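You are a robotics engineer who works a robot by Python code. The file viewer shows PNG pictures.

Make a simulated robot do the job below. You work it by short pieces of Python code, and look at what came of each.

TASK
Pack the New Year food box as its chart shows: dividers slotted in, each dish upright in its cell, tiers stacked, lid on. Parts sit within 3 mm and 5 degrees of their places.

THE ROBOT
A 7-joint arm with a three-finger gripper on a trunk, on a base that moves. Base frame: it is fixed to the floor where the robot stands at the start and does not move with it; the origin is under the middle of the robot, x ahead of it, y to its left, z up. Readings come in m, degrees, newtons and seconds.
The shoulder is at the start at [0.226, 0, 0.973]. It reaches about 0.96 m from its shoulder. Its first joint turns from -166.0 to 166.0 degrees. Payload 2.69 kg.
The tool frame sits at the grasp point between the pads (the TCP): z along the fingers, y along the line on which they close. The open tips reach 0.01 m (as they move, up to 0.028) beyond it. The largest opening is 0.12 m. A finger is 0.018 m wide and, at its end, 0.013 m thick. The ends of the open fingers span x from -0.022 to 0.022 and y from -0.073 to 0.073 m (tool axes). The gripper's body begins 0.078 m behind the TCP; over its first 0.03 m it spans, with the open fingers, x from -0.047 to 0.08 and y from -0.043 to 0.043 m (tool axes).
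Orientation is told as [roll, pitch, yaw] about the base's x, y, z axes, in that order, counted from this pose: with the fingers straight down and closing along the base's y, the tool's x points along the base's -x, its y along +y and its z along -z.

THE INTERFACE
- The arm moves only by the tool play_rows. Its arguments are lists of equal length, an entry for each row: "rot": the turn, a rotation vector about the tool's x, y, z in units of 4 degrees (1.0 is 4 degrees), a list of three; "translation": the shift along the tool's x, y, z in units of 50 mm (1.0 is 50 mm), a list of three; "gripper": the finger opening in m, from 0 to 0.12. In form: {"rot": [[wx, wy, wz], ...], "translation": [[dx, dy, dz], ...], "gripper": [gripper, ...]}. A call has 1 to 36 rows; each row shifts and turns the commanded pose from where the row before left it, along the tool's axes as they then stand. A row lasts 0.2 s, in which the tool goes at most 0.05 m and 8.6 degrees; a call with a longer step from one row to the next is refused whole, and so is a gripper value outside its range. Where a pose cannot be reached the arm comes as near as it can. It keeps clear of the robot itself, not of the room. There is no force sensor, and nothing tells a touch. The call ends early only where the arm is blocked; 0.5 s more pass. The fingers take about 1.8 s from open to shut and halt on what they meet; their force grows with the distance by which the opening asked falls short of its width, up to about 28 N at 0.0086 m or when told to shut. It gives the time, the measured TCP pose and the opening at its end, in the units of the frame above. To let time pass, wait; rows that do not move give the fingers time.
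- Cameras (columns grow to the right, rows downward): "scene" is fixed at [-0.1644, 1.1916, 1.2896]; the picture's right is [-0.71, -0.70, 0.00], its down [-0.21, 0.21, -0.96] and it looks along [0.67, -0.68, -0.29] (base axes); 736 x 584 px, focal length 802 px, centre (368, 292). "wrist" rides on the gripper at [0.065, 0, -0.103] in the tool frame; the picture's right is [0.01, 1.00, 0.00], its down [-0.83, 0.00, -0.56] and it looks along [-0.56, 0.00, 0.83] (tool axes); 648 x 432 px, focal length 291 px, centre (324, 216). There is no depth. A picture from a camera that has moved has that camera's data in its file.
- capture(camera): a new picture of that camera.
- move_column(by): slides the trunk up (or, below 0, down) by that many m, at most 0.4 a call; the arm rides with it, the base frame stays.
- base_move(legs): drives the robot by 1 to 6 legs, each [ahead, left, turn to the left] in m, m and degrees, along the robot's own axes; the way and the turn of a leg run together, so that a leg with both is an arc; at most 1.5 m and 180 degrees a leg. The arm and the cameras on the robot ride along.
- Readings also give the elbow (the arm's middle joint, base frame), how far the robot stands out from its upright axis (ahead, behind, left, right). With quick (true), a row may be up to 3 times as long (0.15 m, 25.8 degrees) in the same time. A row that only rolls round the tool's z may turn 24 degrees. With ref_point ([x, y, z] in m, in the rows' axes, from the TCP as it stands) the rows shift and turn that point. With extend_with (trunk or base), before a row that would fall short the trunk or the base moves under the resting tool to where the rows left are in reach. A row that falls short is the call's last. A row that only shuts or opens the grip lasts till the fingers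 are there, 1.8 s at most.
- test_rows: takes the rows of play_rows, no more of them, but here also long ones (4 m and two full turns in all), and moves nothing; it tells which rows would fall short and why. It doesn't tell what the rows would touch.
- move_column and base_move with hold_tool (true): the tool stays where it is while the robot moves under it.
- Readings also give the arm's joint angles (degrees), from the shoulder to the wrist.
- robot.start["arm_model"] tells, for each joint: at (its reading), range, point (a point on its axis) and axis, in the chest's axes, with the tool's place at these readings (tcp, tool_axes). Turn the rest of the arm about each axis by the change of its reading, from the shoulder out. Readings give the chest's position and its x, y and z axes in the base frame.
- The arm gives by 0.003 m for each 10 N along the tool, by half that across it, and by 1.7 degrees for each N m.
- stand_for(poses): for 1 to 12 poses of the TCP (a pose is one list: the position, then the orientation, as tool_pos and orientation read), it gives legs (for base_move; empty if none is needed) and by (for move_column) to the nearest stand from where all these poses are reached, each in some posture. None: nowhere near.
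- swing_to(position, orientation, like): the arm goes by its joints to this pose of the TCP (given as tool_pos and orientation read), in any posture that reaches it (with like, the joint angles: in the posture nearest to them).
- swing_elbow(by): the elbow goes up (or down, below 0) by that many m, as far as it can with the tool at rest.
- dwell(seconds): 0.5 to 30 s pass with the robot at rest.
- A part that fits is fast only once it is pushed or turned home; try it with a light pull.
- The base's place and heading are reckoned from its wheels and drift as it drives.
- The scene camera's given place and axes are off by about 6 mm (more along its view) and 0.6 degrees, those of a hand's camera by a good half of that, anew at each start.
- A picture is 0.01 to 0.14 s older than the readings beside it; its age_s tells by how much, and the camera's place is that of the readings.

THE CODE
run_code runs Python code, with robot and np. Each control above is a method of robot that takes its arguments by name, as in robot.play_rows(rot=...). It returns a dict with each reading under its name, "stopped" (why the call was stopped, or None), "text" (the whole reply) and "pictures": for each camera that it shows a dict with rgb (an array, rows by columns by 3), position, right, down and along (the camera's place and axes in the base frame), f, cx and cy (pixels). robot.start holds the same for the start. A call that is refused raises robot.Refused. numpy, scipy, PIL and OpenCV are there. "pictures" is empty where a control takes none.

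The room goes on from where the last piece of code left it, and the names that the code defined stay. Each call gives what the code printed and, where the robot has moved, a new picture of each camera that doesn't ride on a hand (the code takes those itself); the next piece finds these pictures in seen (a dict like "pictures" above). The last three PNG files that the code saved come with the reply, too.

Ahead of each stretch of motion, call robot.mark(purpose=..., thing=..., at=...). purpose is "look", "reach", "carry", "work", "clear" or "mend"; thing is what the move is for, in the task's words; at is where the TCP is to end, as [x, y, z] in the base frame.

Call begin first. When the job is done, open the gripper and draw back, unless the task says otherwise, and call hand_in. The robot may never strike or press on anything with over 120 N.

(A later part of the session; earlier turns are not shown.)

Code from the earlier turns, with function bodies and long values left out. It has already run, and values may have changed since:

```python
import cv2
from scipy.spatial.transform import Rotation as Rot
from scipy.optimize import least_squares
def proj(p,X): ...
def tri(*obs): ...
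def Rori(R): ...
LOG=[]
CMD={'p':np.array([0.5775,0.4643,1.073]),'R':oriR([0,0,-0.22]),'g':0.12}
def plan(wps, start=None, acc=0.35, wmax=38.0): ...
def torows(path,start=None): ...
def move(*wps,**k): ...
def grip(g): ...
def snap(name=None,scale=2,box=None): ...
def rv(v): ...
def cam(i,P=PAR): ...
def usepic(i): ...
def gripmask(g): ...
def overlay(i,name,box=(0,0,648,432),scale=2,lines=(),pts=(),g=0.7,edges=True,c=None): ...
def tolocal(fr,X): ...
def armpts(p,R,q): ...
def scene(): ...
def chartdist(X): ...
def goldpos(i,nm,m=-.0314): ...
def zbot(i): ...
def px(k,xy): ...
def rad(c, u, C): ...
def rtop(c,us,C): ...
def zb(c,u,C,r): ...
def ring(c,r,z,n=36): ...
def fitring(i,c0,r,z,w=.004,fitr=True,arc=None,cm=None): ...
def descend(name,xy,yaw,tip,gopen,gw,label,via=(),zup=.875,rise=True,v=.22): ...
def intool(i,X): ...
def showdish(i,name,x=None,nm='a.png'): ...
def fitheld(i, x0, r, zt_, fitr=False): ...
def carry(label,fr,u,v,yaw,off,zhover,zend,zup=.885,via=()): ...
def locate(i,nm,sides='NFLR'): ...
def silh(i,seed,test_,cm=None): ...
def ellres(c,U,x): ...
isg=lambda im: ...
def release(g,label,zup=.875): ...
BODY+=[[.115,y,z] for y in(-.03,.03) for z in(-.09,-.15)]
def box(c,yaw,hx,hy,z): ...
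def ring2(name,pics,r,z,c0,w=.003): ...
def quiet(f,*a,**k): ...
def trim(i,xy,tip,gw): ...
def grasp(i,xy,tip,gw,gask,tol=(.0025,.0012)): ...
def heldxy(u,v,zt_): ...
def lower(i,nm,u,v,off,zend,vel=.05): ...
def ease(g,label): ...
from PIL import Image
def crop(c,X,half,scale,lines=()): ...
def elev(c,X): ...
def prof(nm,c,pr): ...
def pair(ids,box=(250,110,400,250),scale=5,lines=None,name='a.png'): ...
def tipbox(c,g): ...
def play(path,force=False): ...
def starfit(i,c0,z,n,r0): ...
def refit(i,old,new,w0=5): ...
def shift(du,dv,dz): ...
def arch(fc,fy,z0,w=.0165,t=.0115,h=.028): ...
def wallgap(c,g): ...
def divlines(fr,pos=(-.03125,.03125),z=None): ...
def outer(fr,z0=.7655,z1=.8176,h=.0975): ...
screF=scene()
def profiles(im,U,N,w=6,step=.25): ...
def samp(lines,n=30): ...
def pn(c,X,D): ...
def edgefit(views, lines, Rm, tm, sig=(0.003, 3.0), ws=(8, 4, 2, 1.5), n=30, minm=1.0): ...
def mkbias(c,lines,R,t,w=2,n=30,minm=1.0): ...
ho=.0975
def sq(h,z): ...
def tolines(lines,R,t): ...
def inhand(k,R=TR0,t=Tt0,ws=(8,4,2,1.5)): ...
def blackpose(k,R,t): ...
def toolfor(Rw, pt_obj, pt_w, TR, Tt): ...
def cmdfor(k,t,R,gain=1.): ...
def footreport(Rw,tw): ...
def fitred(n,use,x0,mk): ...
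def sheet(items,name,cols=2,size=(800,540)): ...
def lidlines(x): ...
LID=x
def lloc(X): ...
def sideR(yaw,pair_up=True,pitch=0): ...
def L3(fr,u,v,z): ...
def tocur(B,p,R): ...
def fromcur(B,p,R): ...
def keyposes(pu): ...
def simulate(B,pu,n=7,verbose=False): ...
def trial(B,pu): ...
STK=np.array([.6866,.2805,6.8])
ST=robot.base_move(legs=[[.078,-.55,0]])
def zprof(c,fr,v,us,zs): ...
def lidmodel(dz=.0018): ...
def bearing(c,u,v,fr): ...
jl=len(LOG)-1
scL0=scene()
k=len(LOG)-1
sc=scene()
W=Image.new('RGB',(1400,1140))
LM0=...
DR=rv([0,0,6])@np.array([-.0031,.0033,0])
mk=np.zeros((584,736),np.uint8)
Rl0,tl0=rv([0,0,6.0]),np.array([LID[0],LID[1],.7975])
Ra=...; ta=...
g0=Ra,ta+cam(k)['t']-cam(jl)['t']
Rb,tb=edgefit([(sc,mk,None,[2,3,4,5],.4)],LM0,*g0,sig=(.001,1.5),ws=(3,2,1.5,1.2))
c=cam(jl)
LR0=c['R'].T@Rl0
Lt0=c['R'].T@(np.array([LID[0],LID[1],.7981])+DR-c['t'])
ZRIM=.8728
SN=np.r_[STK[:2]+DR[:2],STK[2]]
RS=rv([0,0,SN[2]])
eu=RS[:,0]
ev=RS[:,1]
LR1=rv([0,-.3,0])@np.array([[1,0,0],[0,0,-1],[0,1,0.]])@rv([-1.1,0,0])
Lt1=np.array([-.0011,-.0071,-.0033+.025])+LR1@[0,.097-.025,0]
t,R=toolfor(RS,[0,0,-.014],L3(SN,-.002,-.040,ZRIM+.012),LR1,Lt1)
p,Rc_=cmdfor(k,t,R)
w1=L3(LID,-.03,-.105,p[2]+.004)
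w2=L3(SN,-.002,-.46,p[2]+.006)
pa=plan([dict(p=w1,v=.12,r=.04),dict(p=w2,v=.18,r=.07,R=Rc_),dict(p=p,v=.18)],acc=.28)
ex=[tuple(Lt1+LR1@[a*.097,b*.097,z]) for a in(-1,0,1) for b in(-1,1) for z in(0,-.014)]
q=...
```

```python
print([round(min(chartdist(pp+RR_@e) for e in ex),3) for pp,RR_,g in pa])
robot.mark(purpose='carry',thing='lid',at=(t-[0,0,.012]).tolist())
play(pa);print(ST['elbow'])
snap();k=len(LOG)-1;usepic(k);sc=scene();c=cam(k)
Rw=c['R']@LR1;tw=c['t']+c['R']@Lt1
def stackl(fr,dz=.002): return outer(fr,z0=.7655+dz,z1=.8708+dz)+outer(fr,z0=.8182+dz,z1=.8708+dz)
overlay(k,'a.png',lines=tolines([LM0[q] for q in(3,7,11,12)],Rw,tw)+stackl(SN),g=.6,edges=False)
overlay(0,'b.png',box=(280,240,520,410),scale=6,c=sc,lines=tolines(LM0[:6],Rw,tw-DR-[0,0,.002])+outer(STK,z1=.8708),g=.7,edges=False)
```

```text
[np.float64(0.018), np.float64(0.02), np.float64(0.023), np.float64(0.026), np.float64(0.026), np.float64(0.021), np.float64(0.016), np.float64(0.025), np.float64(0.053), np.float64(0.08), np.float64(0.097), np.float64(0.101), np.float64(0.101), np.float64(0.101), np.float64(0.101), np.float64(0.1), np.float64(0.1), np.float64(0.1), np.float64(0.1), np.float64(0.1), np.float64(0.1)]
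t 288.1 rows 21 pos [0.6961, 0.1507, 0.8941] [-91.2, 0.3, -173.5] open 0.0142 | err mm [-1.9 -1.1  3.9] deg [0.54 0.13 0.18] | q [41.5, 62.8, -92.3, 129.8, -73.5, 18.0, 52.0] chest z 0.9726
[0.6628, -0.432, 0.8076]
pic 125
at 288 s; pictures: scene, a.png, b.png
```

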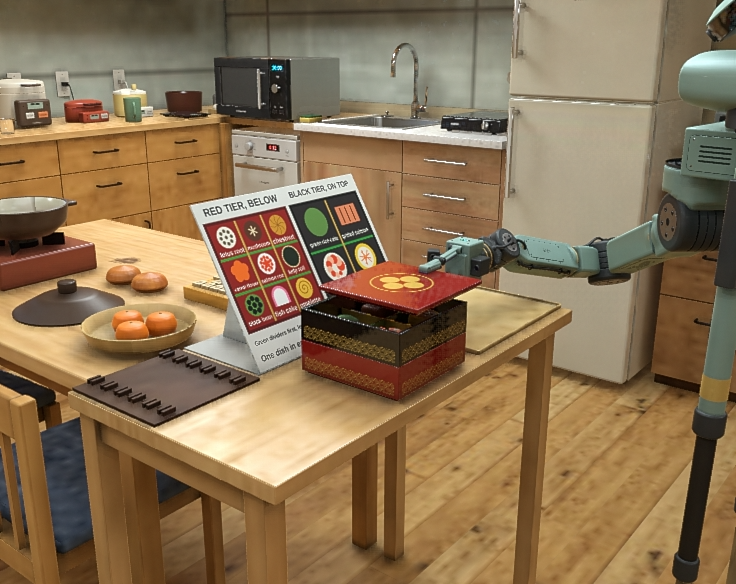

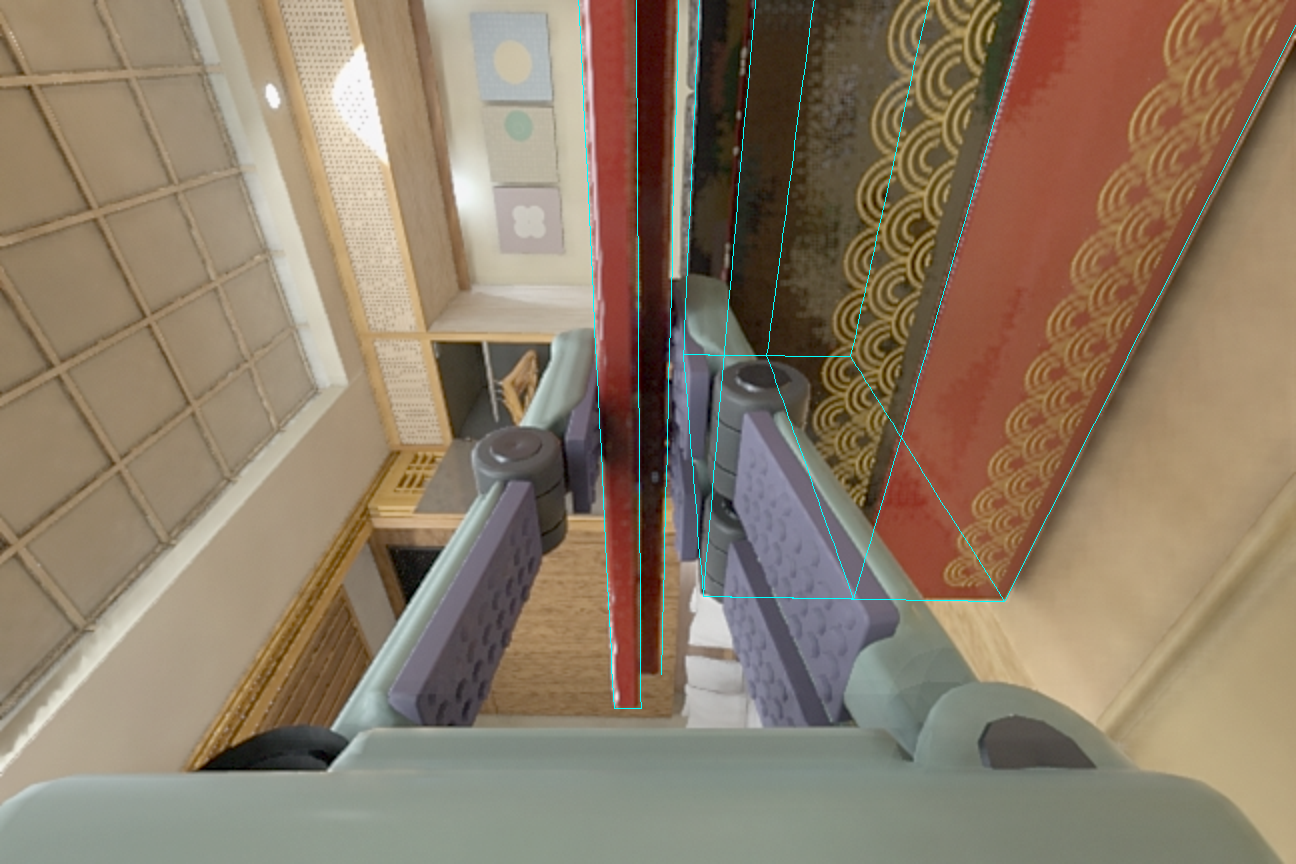

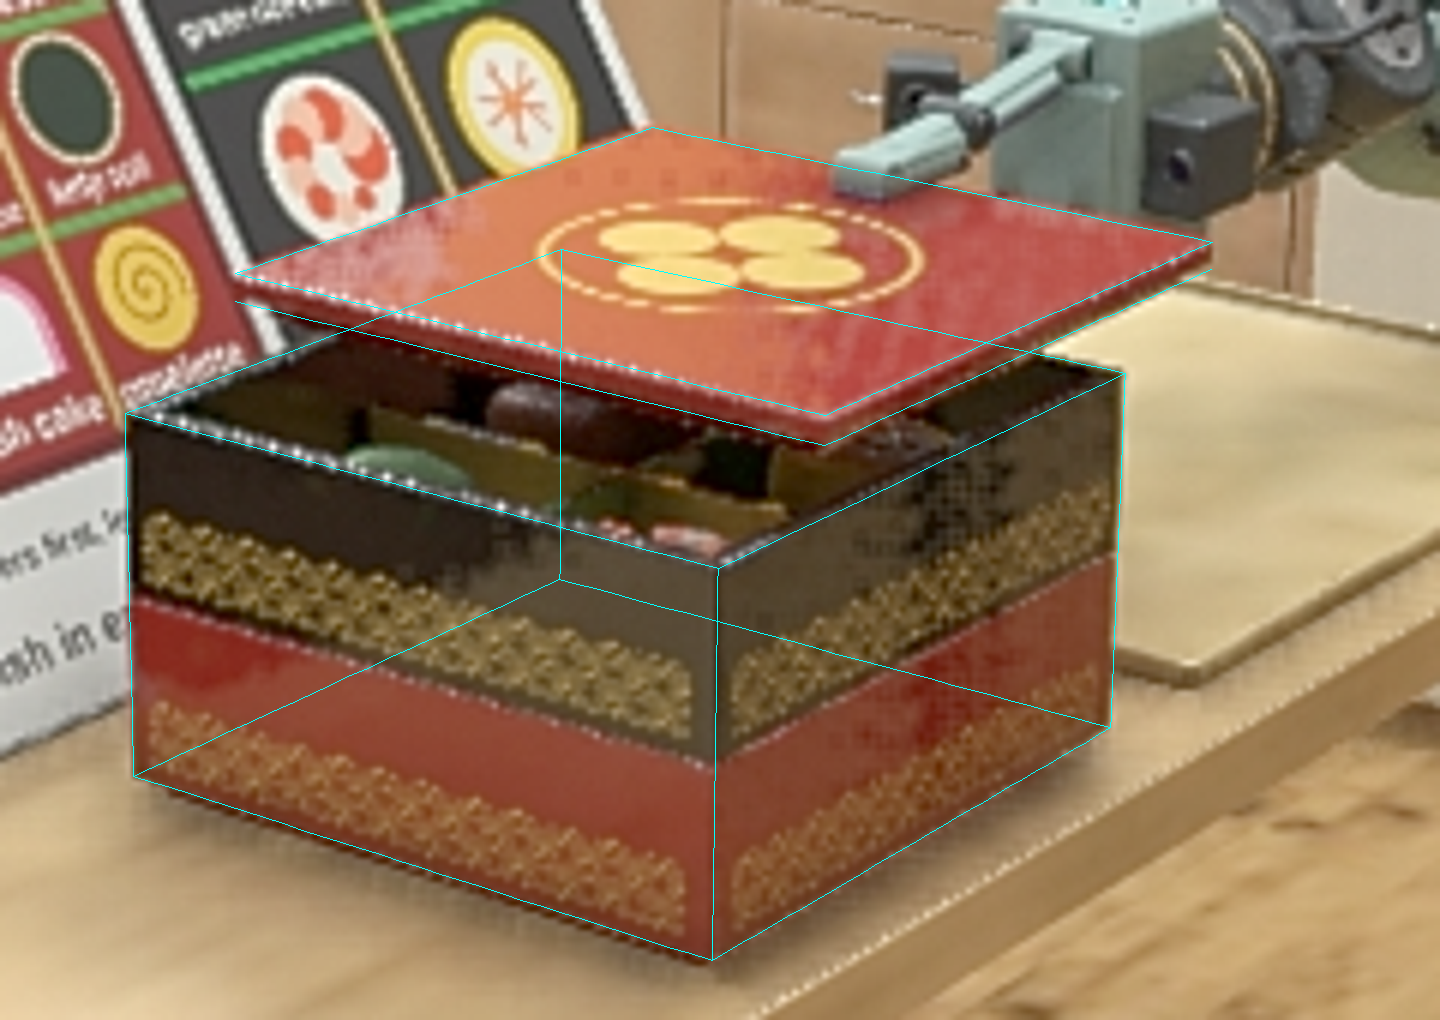

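```python
SL=[([-ho,-ho,z],[ho,-ho,z]) for z in(.8708,.8182,.7655)]+[([-ho,-ho,.7655],[-ho,-ho,.8708])]+[([-ho,ho,.8708],[ho,ho,.8708])]
def fitstack(k,x0):
    c=cam(k);X,D,I=samp(SL,60);x=np.array(x0,float);mk=gripmask(LOG[k]['open'])
    for w in(4,2.5,1.5):
        R=rv([0,0,x[2]]);t=np.array([x[0],x[1],x[3]]);U,N=pn(c,X@R.T+t,D@R.T)
        ok=(U[:,0]>3)&(U[:,0]<645)&(U[:,1]>3)&(U[:,1]<355);ok&=mk[np.clip(U[:,1],0,431).astype(int),np.clip(U[:,0],0,647).astype(int)]==0
        s,g=profiles(255*(np.asarray(c['rgb'])/255.)**.6,U,N,w+.5);m=np.linalg.norm(g,axis=2);a=m.argmax(1);ok&=(m.max(1)>1)&(np.abs(s[a])<=w);Q=U+N*s[a][:,None]
        so=least_squares(lambda x:((proj(c,X[ok]@rv([0,0,x[2]]).T+[x[0],x[1],x[3]])-Q[ok])*N[ok]).sum(1)/.5,x,loss='soft_l1',x_scale=[.001,.001,.2,.001]);x=so.x
    print(x.round(4),[(int((I[ok]==q).sum()),round(float(np.median(so.fun[I[ok]==q])*.5),2)) for q in range(5) if (I[ok]==q).any()]);return x
xs=fitstack(k,[*SN,.002]);print(SN, tolocal(SN,[xs[0],xs[1],0])*1000)
def rel(Rw,tw,fr,zr):
    Rf=rv([0,0,fr[2]])
    for nm,(a,b) in dict(FL=(1,1),FR=(1,-1),NL=(-1,1),NR=(-1,-1)).items():
        q=Rf.T@(Rw@[a*.0902,b*.0902,-.014]+tw-[fr[0],fr[1],zr])-[a*.0902,b*.0902,0];print(nm,(q*1000).round(1),end=' ')
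    print()
rel(Rw,tw,SN,ZRIM);rel(Rw,tw,xs[:3],.8708+xs[3])
# scene: lid and box together
mk2=np.zeros((584,736),np.uint8);cv2.fillConvexPoly(mk2,np.array([[416,262],[440,240],[490,240],[490,278],[445,274],[418,276]]),1)
Rb,tb=edgefit([(sc,mk2,None,[2,3,4,5,13,14,12],.4)],LM0,Rw,tw-DR-[0,0,.002],sig=(.0015,.7),ws=(2,1.5,1.2))
SL2=sq(ho,.8708)[:2]+sq(ho,.7655)[:2]+[([a*ho,b*ho,.7655],[a*ho,b*ho,.8708]) for a,b in((-1,-1),(1,1))]+sq(ho,.8182)[:2]
Rs_,ts_=edgefit([(sc,None,None,list(range(8)),.4)],SL2,rv([0,0,STK[2]]),np.r_[STK[:2],0],sig=(.001,.3),ws=(2,1.5,1.2))
rel(Rb,tb,np.r_[ts_[:2],Rot.from_matrix(Rs_).as_euler('ZYX',degrees=True)[0]],.8708+ts_[2])
```

```text
[  0.0326   8.1498 107.544   -0.4489] [(20, 0.0), (7, 0.22), (23, -0.01)]
[0.6832 0.2835 6.8   ] [ 285.3941 7888.0291    0.    ]
FL [ -3.5 -40.8  16.1] FR [ -3.4 -40.8  15.8] NL [ -3.5 -40.9  15.2] NR [ -3.4 -40.9  14.9] 
FL [-7754.4  1566.3   467. ] FR [-7931.7  1780.2   466.7] NL [-7540.5  1743.5   466.2] NR [-7717.7  1957.5   465.9] 
n [191] inl 155 dx [-3.8  4.7  2.3] [ 0.08 -0.27  0.6 ] sd [0.77 0.89 0.38 0.09 0.09 0.08]
n [215] inl 191 dx [ 1.6 -1.2 -0.1] [-0.17  0.18 -0.01] sd [0.72 0.71 0.42 0.1  0.11 0.15]
FL [ -6.3 -31.3  19. ] FR [ -4.2 -31.3  18.5] NL [ -6.2 -33.3  17.2] NR [ -4.2 -33.3  16.8]
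at 288 s; pictures: none, as the robot has not moved
```

```python
PFL=np.array([.0902,.0902,-.014]);OV=-.0405
def lidcmd(roll,pitch,du,depth,pt=PFL): return cmdfor(k,*toolfor(rv(-pitch*eu+roll*ev)@RS,pt,L3(SN,pt[0]+du,pt[1]+OV,ZRIM+depth),LR1,Lt1))
pA,RA=lidcmd(1.6,2.0,-.003,-.0042)
move(dict(p=pA+[0,0,.008],R=RA,v=.03,r=.003),dict(p=pA,v=.02),acc=.2,wmax=8)
snap();k=len(LOG)-1;usepic(k);sc=scene();c=cam(k)
Rw=c['R']@LR1;tw=c['t']+c['R']@Lt1;rel(Rw,tw,SN,ZRIM)
overlay(k,'a.png',box=(280,0,648,380),scale=3,lines=tolines([LM0[q] for q in(3,7,11,12)],Rw,tw)+tolines(SL[:4],RS,np.r_[SN[:2],.002]),g=.6,edges=False)
overlay(0,'b.png',box=(290,260,500,370),scale=7,c=sc,g=.6,edges=False)
```

```text
t 289.4 rows 5 pos [0.6982, 0.1494, 0.8838] [-89.3, -1.6, -173.5] open 0.0142 | err mm [-0.5 -3.2  4.3] deg [0.75 0.2  0.21] | q [41.4, 64.9, -93.8, 129.5, -73.8, 17.3, 54.4] chest z 0.9733
pic 126
FL [ -1.8 -41.3  -3.6] FR [ -1.6 -41.2   2.2] NL [ -1.7 -41.3   1.6] NR [ -1.6 -41.2   7.3]
at 289 s; pictures: scene, a.png, b.png
```

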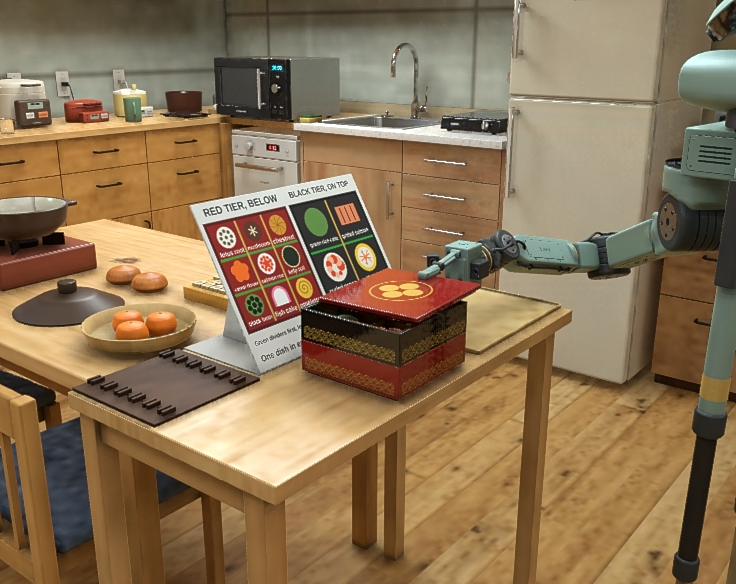

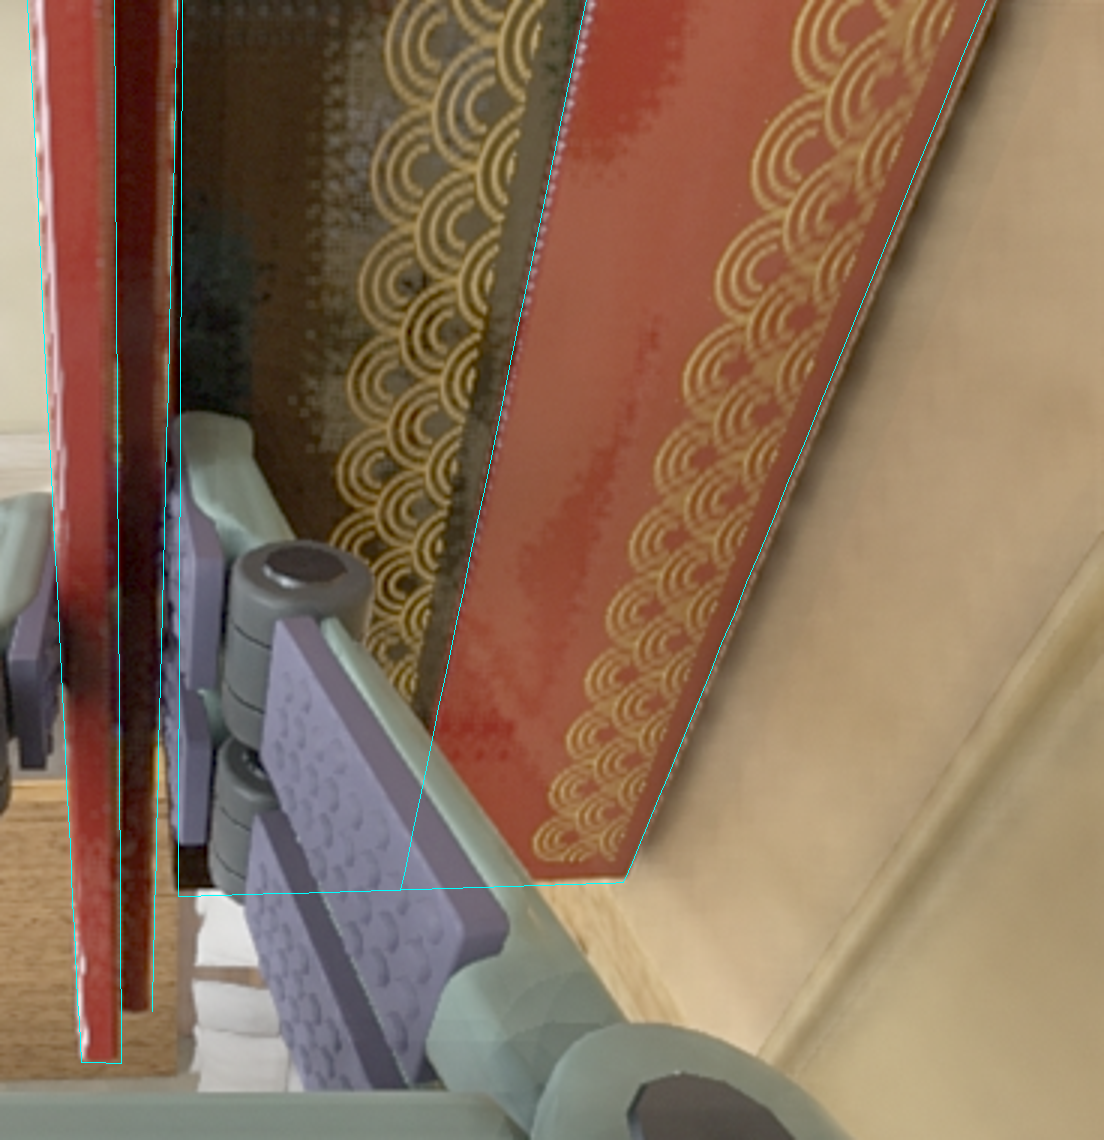

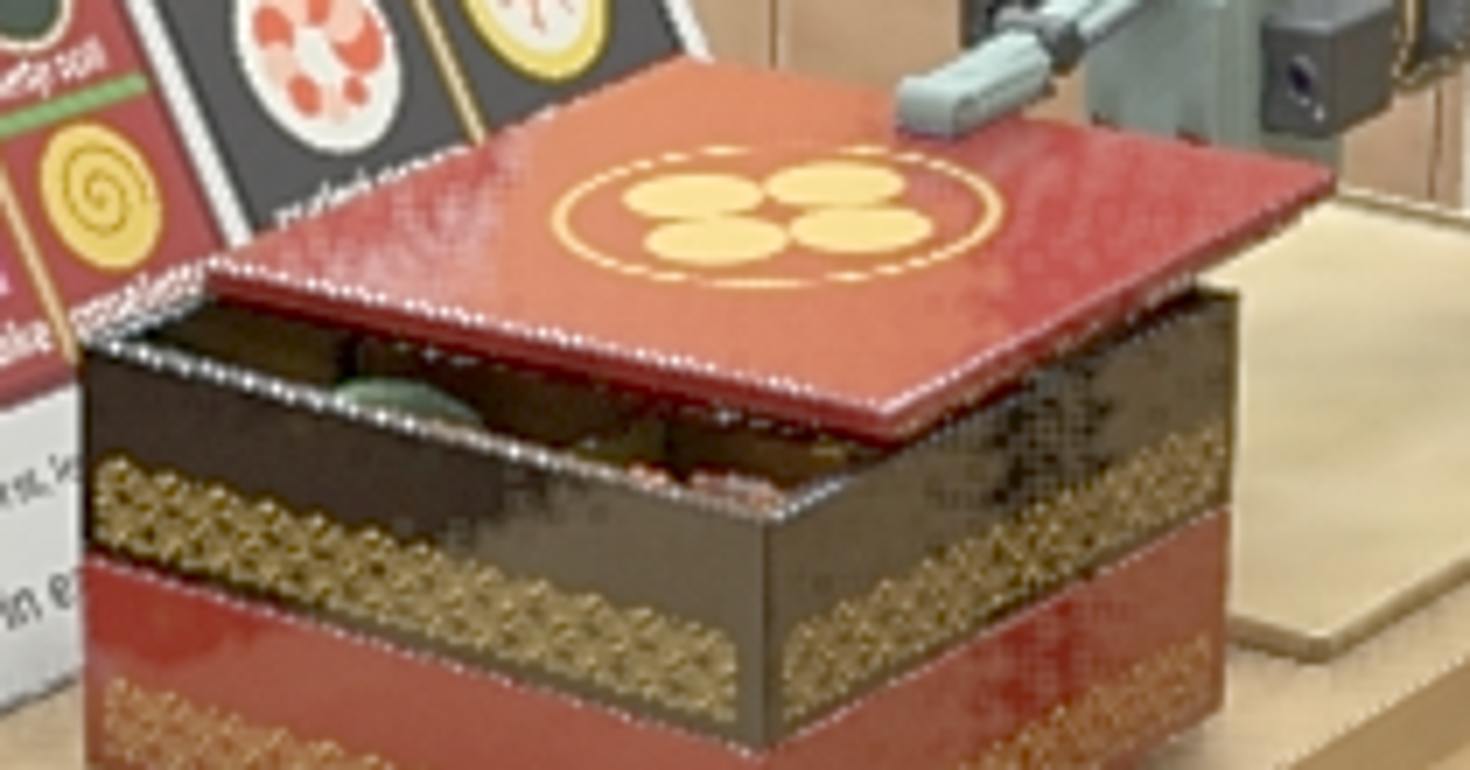

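```python
pB,RBq=lidcmd(1.6,2.0,.0020,-.0042)
PRM=np.array([0,-.0915-OV,-.014])
pC,RC=cmdfor(k,*toolfor(rv(-2.3*eu)@RS,PRM,L3(SN,.0011,-.0915,ZRIM-.0002),LR1,Lt1))
pa=plan([dict(p=pB,R=RBq,v=.012)],acc=.1)
pa+=plan([dict(p=pC,R=RC,v=.008)],start=dict(p=pB,R=RBq,g=0.),acc=.1,wmax=3)
play(pa)
snap();k=len(LOG)-1;usepic(k);sc=scene();c=cam(k)
Rw=c['R']@LR1;tw=c['t']+c['R']@Lt1;rel(Rw,tw,SN,ZRIM)
overlay(k,'a.png',box=(280,0,648,380),scale=3,lines=tolines([LM0[q] for q in(3,7,11,12)],Rw,tw)+tolines(SL[:4],RS,np.r_[SN[:2],.002]),g=.6,edges=False)
overlay(0,'b.png',box=(290,260,500,370),scale=7,c=sc,g=.6,edges=False)
```

```text
t 291.1 rows 7 pos [0.7005, 0.1528, 0.881] [-88.8, -0.1, -173.5] open 0.0142 | err mm [-0.6 -0.9  4.8] deg [0.7  0.33 0.24] | q [41.0, 64.8, -93.5, 128.9, -74.0, 17.8, 53.1] chest z 0.9733
pic 127
FL [  0.6 -38.6  -5.3] FR [  0.8 -38.5   1.7] NL [  0.6 -38.8  -4.9] NR [  0.8 -38.7   2.1]
at 291 s; pictures: scene, a.png, b.png
```

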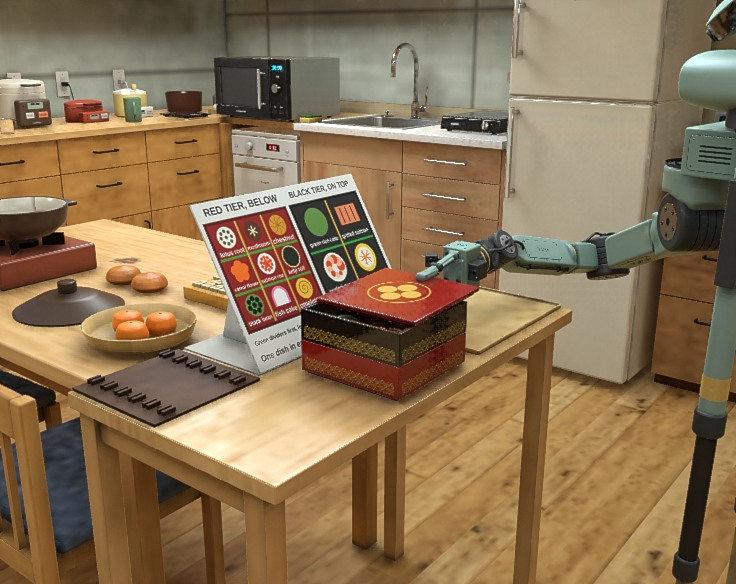

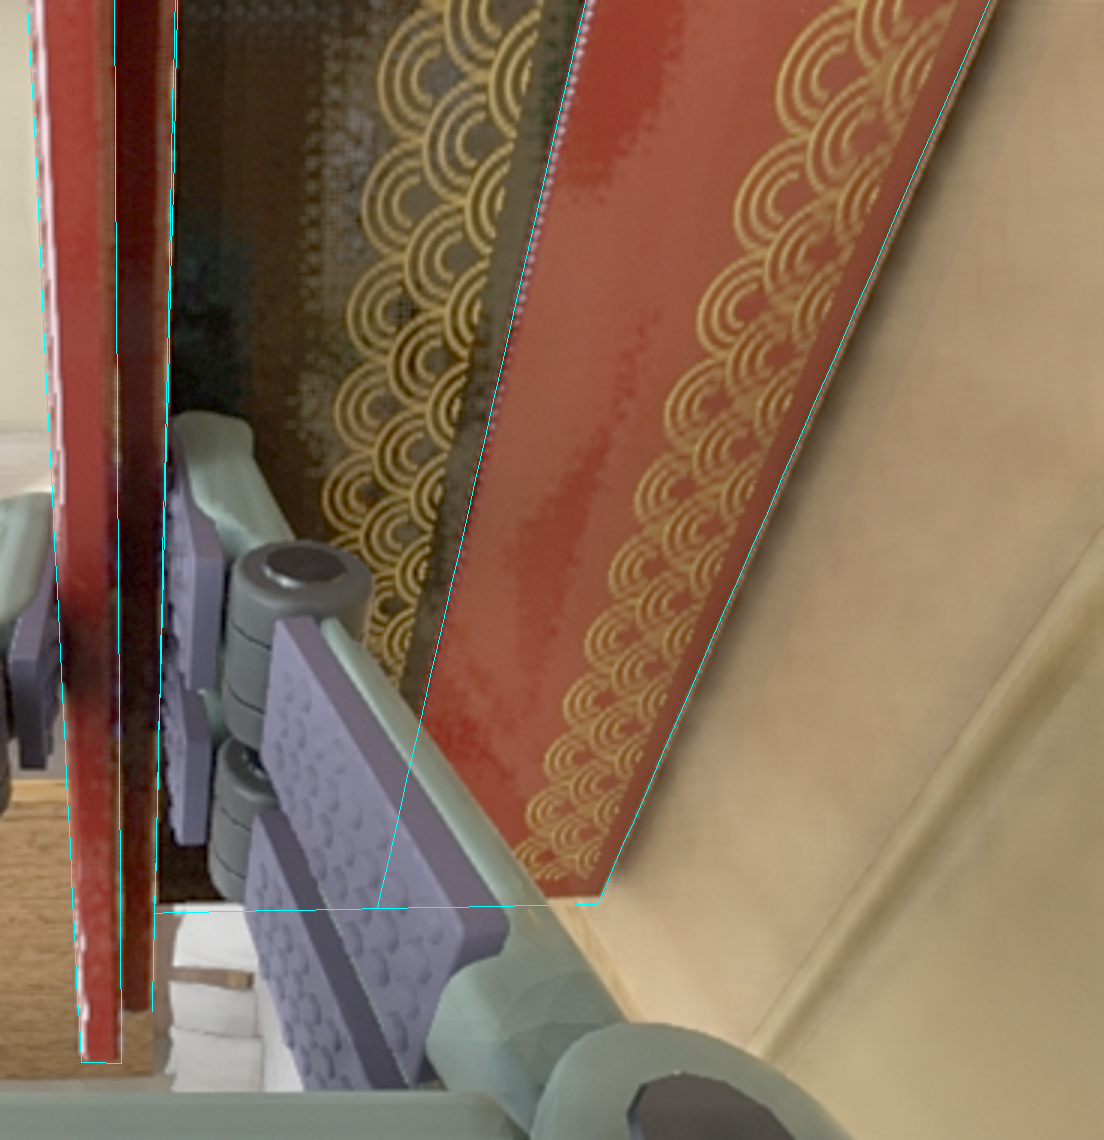

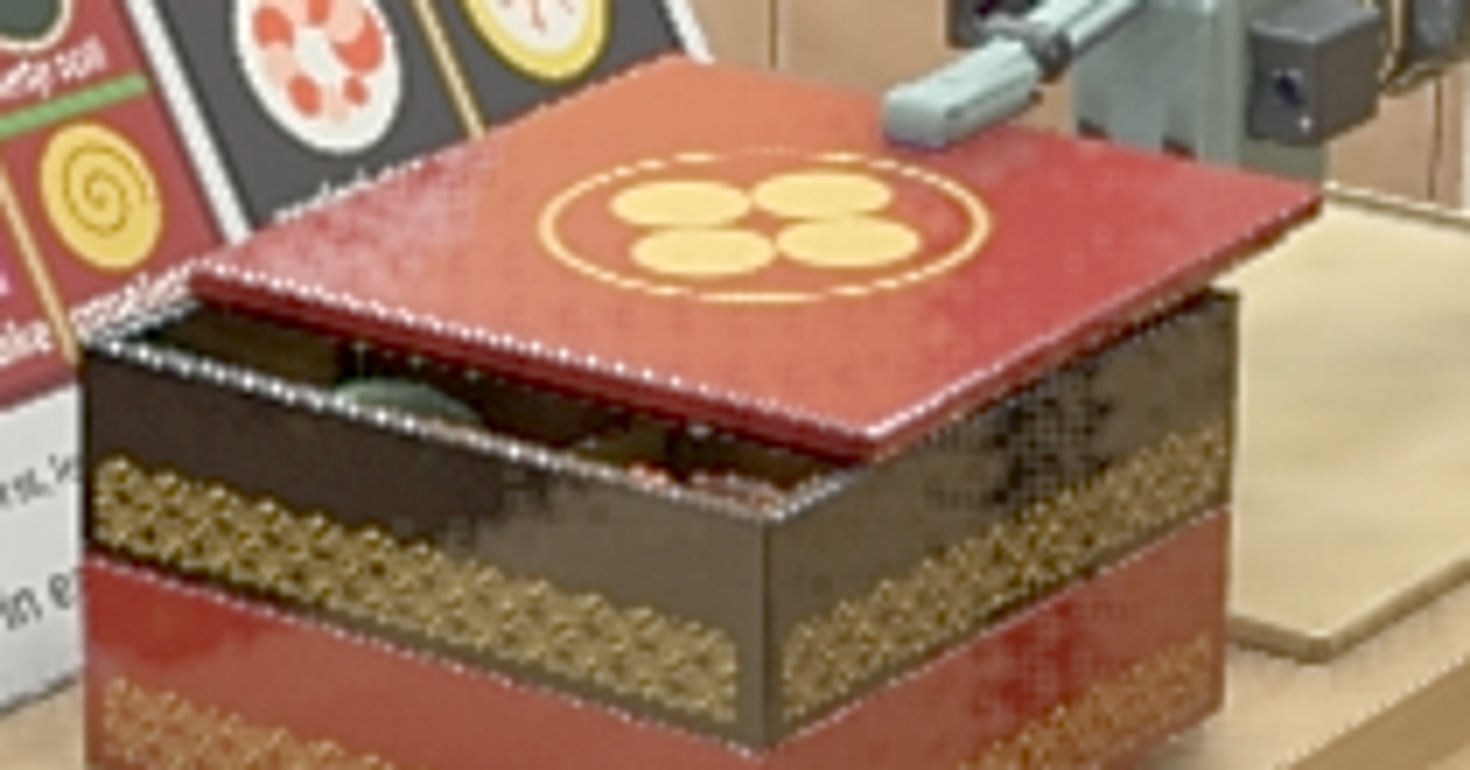

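```python
p0=CMD['p'].copy();Rc_=CMD['R'];c=cam(k);loc0=tolocal(SN,c['t']);print(loc0)
zt_=.904-c['t'][2]
robot.mark(purpose='clear',thing='lid',at=(c['t']-ev*.042+[0,0,zt_]).tolist())
grip(.030)
move(dict(p=p0-ev*.042+[0,0,.002],v=.07,r=.004),dict(p=p0-ev*.042+[0,0,zt_],R=rv(eu*1.0)@Rc_,v=.06))
snap();k=len(LOG)-1;usepic(k);sc=scene();c=cam(k);print(tolocal(SN,c['t']))
Rq=rv(-2.3*eu)@RS;tq=L3(SN,.001,-.0915,ZRIM)-Rq@np.array([0,-.0915+.0387,-.014])
overlay(k,'a.png',box=(280,0,648,380),scale=3,lines=tolines([LM0[q] for q in(3,7,11,12)],Rq,tq)+tolines(SL[:4],RS,np.r_[SN[:2],.002]),g=.6,edges=False)
overlay(0,'b.png',box=(290,240,520,370),scale=6,c=sc,g=.6,edges=False)
```

```text
[ 0.0018 -0.1319  0.8813]
t 291.9 rows 1 pos [0.7002, 0.153, 0.8814] [-88.5, 0.2, -173.6] open 0.0295 | err mm [-0.9 -0.7  5.2] deg [0.44 0.   0.14] | q [40.9, 65.3, -93.6, 129.0, -74.3, 17.7, 53.3] chest z 0.9733
t 293.4 rows 6 pos [0.7046, 0.1088, 0.9033] [-89.5, 0.0, -173.7] open 0.0295 | err mm [-1.4 -3.2  4.4] deg [0.42 0.19 0.04] | q [48.3, 62.9, -90.5, 132.1, -67.9, 23.9, 49.2] chest z 0.9733
pic 128
[ 0.0008 -0.1758  0.903 ]
at 293 s; pictures: scene, a.png, b.png
```

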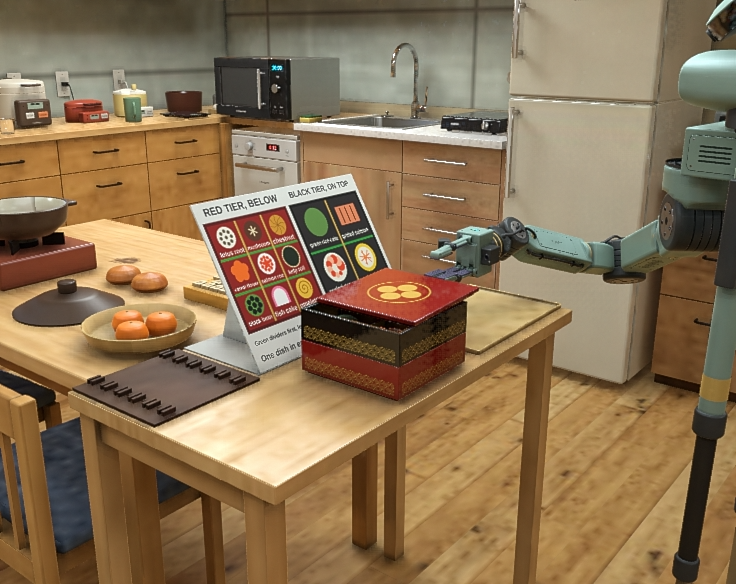

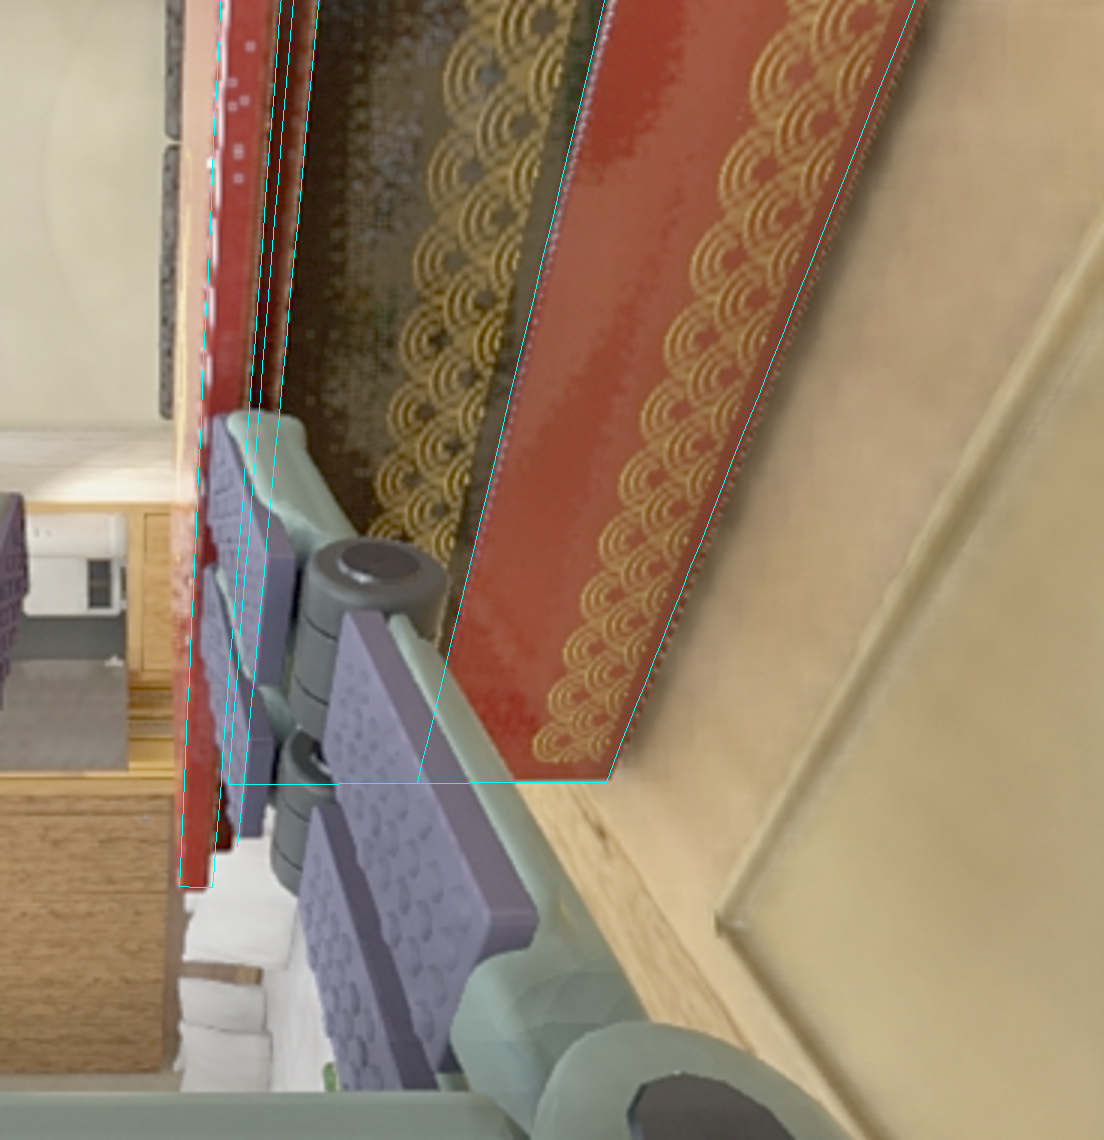

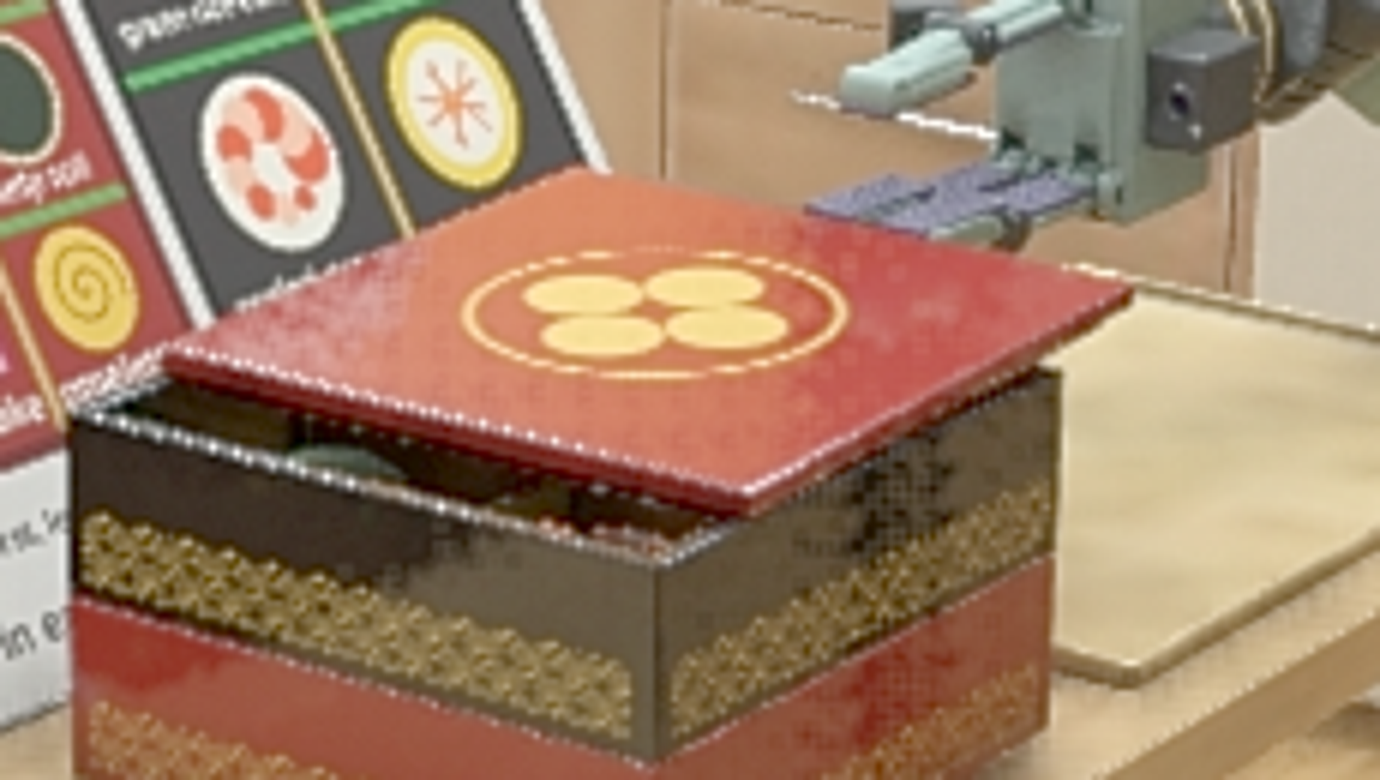

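```python
tg=L3(SN,.001,-.1248,.9035);p=CMD['p']+tg-c['t']
robot.mark(purpose='work',thing='lid',at=tg.tolist())
move(dict(p=p-ev*.008,v=.04,r=.001),dict(p=p,v=.012),acc=.15)
snap();k=len(LOG)-1;usepic(k);sc=scene();c=cam(k);print(tolocal(SN,c['t']))
overlay(k,'a.png',box=(280,0,648,380),scale=3,lines=tolines([LM0[q] for q in(3,7,12)],RS,L3(SN,.001,0,ZRIM+.008))+tolines(SL[1:4],RS,np.r_[SN[:2],.002]),g=.6,edges=False)
overlay(0,'b.png',box=(290,240,520,370),scale=6,c=sc,g=.6,edges=False)
```

```text
t 295.7 rows 10 pos [0.6986, 0.1586, 0.9052] [-89.6, 0.0, -173.7] open 0.0295 | err mm [-1.6 -4.1  5.8] deg [0.52 0.2  0.04] | q [38.7, 69.1, -92.0, 129.4, -75.1, 14.2, 58.2] chest z 0.9725
pic 129
[ 0.001  -0.1258  0.9047]
at 296 s; pictures: scene, a.png, b.png
```

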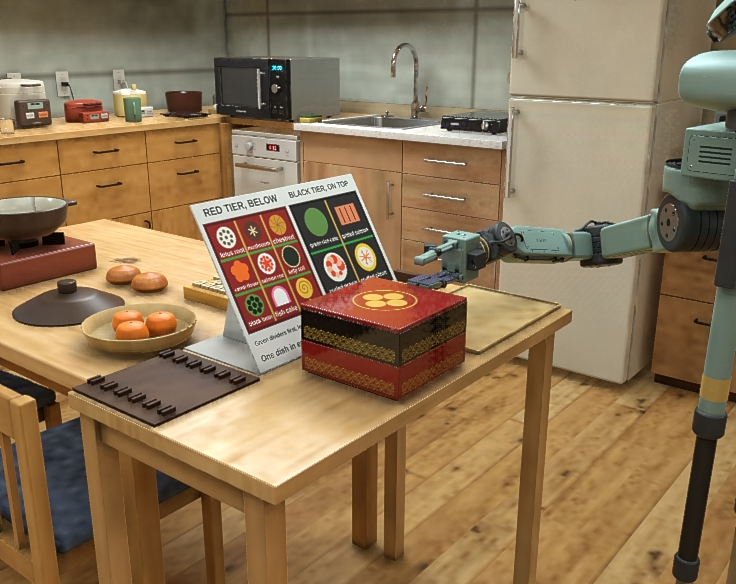

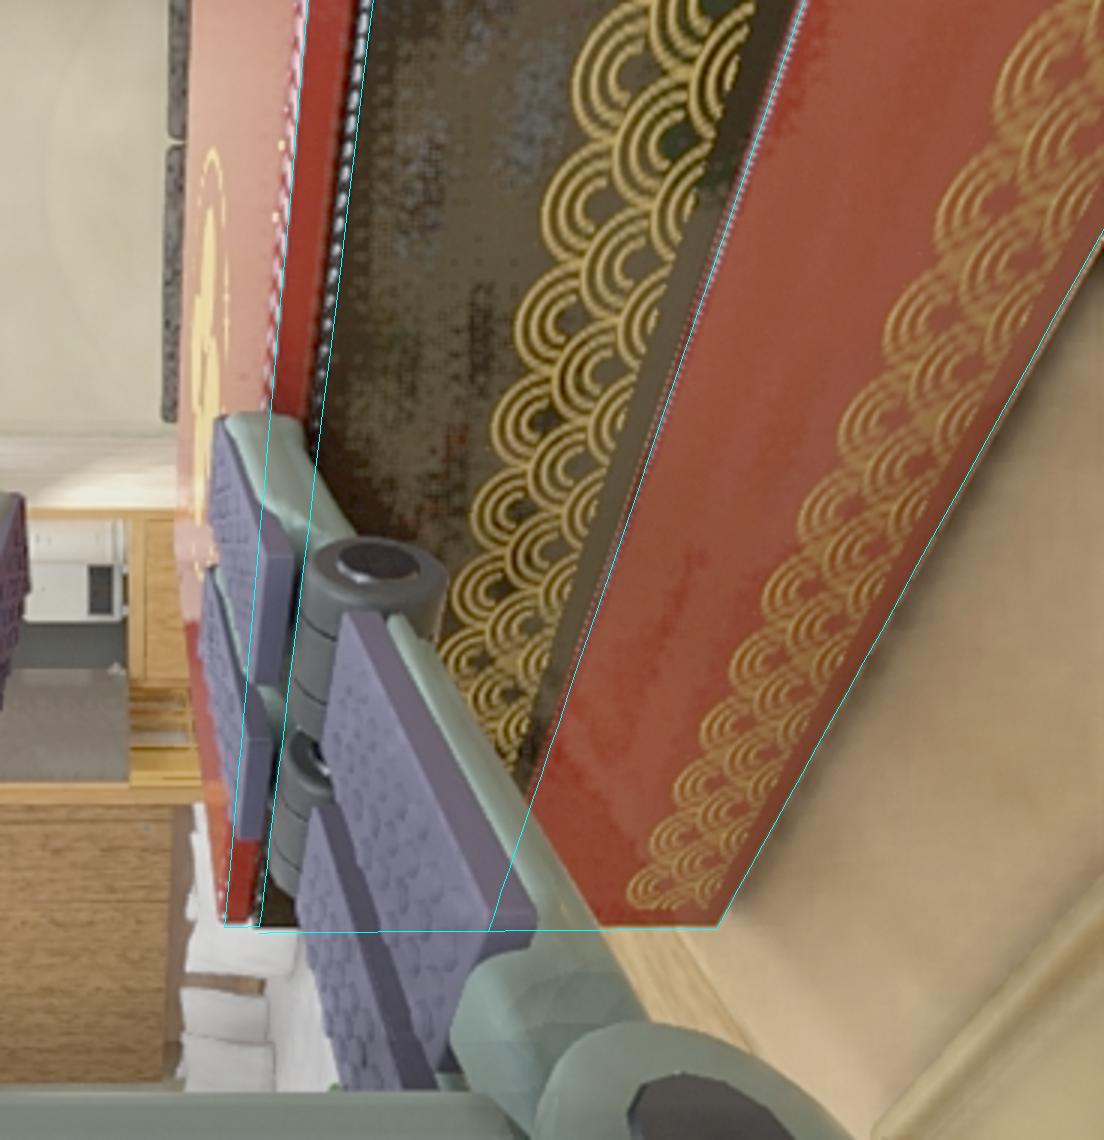

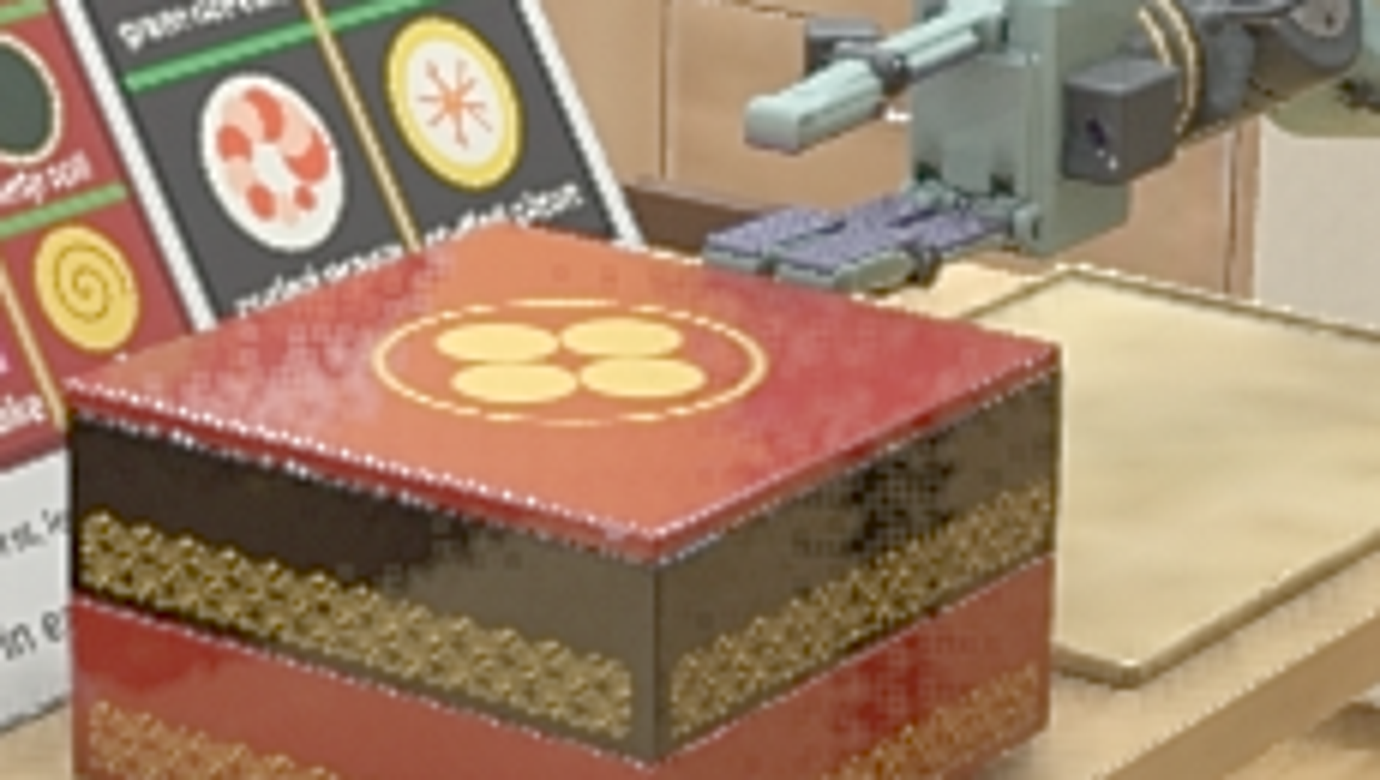

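```python
p0=CMD['p'].copy();end=p0-ev*.11+[0,0,.05]
robot.mark(purpose='clear',thing='lid',at=end.tolist())
move(dict(p=p0-ev*.025,v=.06,r=.012),dict(p=end,g=.09,v=.12))
snap();k=len(LOG)-1;usepic(k);sc=scene();c=cam(k);print(tolocal(SN,c['t']),ST['opening'])
overlay(k,'a.png',box=(230,0,560,300),scale=4,g=.65,edges=False)
overlay(0,'b.png',box=(290,265,480,410),scale=7,c=sc,g=.65,edges=False)
a=np.asarray(robot.start['pictures']['scene']['rgb']);b=np.asarray(sc['rgb'])
Image.fromarray(np.hstack([a,b])).save('c.png')
```

```text
t 298.0 rows 9 pos [0.7131, 0.0522, 0.9532] [-89.4, -0.1, -173.7] open 0.0899 | err mm [-0.2 -1.3  3.8] deg [0.31 0.28 0.04] | q [55.3, 62.6, -81.3, 134.6, -60.4, 33.8, 50.7] chest z 0.9736
pic 130
[ 0.0024 -0.2338  0.9534] 0.0899
at 298 s; pictures: scene, a.png, b.png, c.png
```

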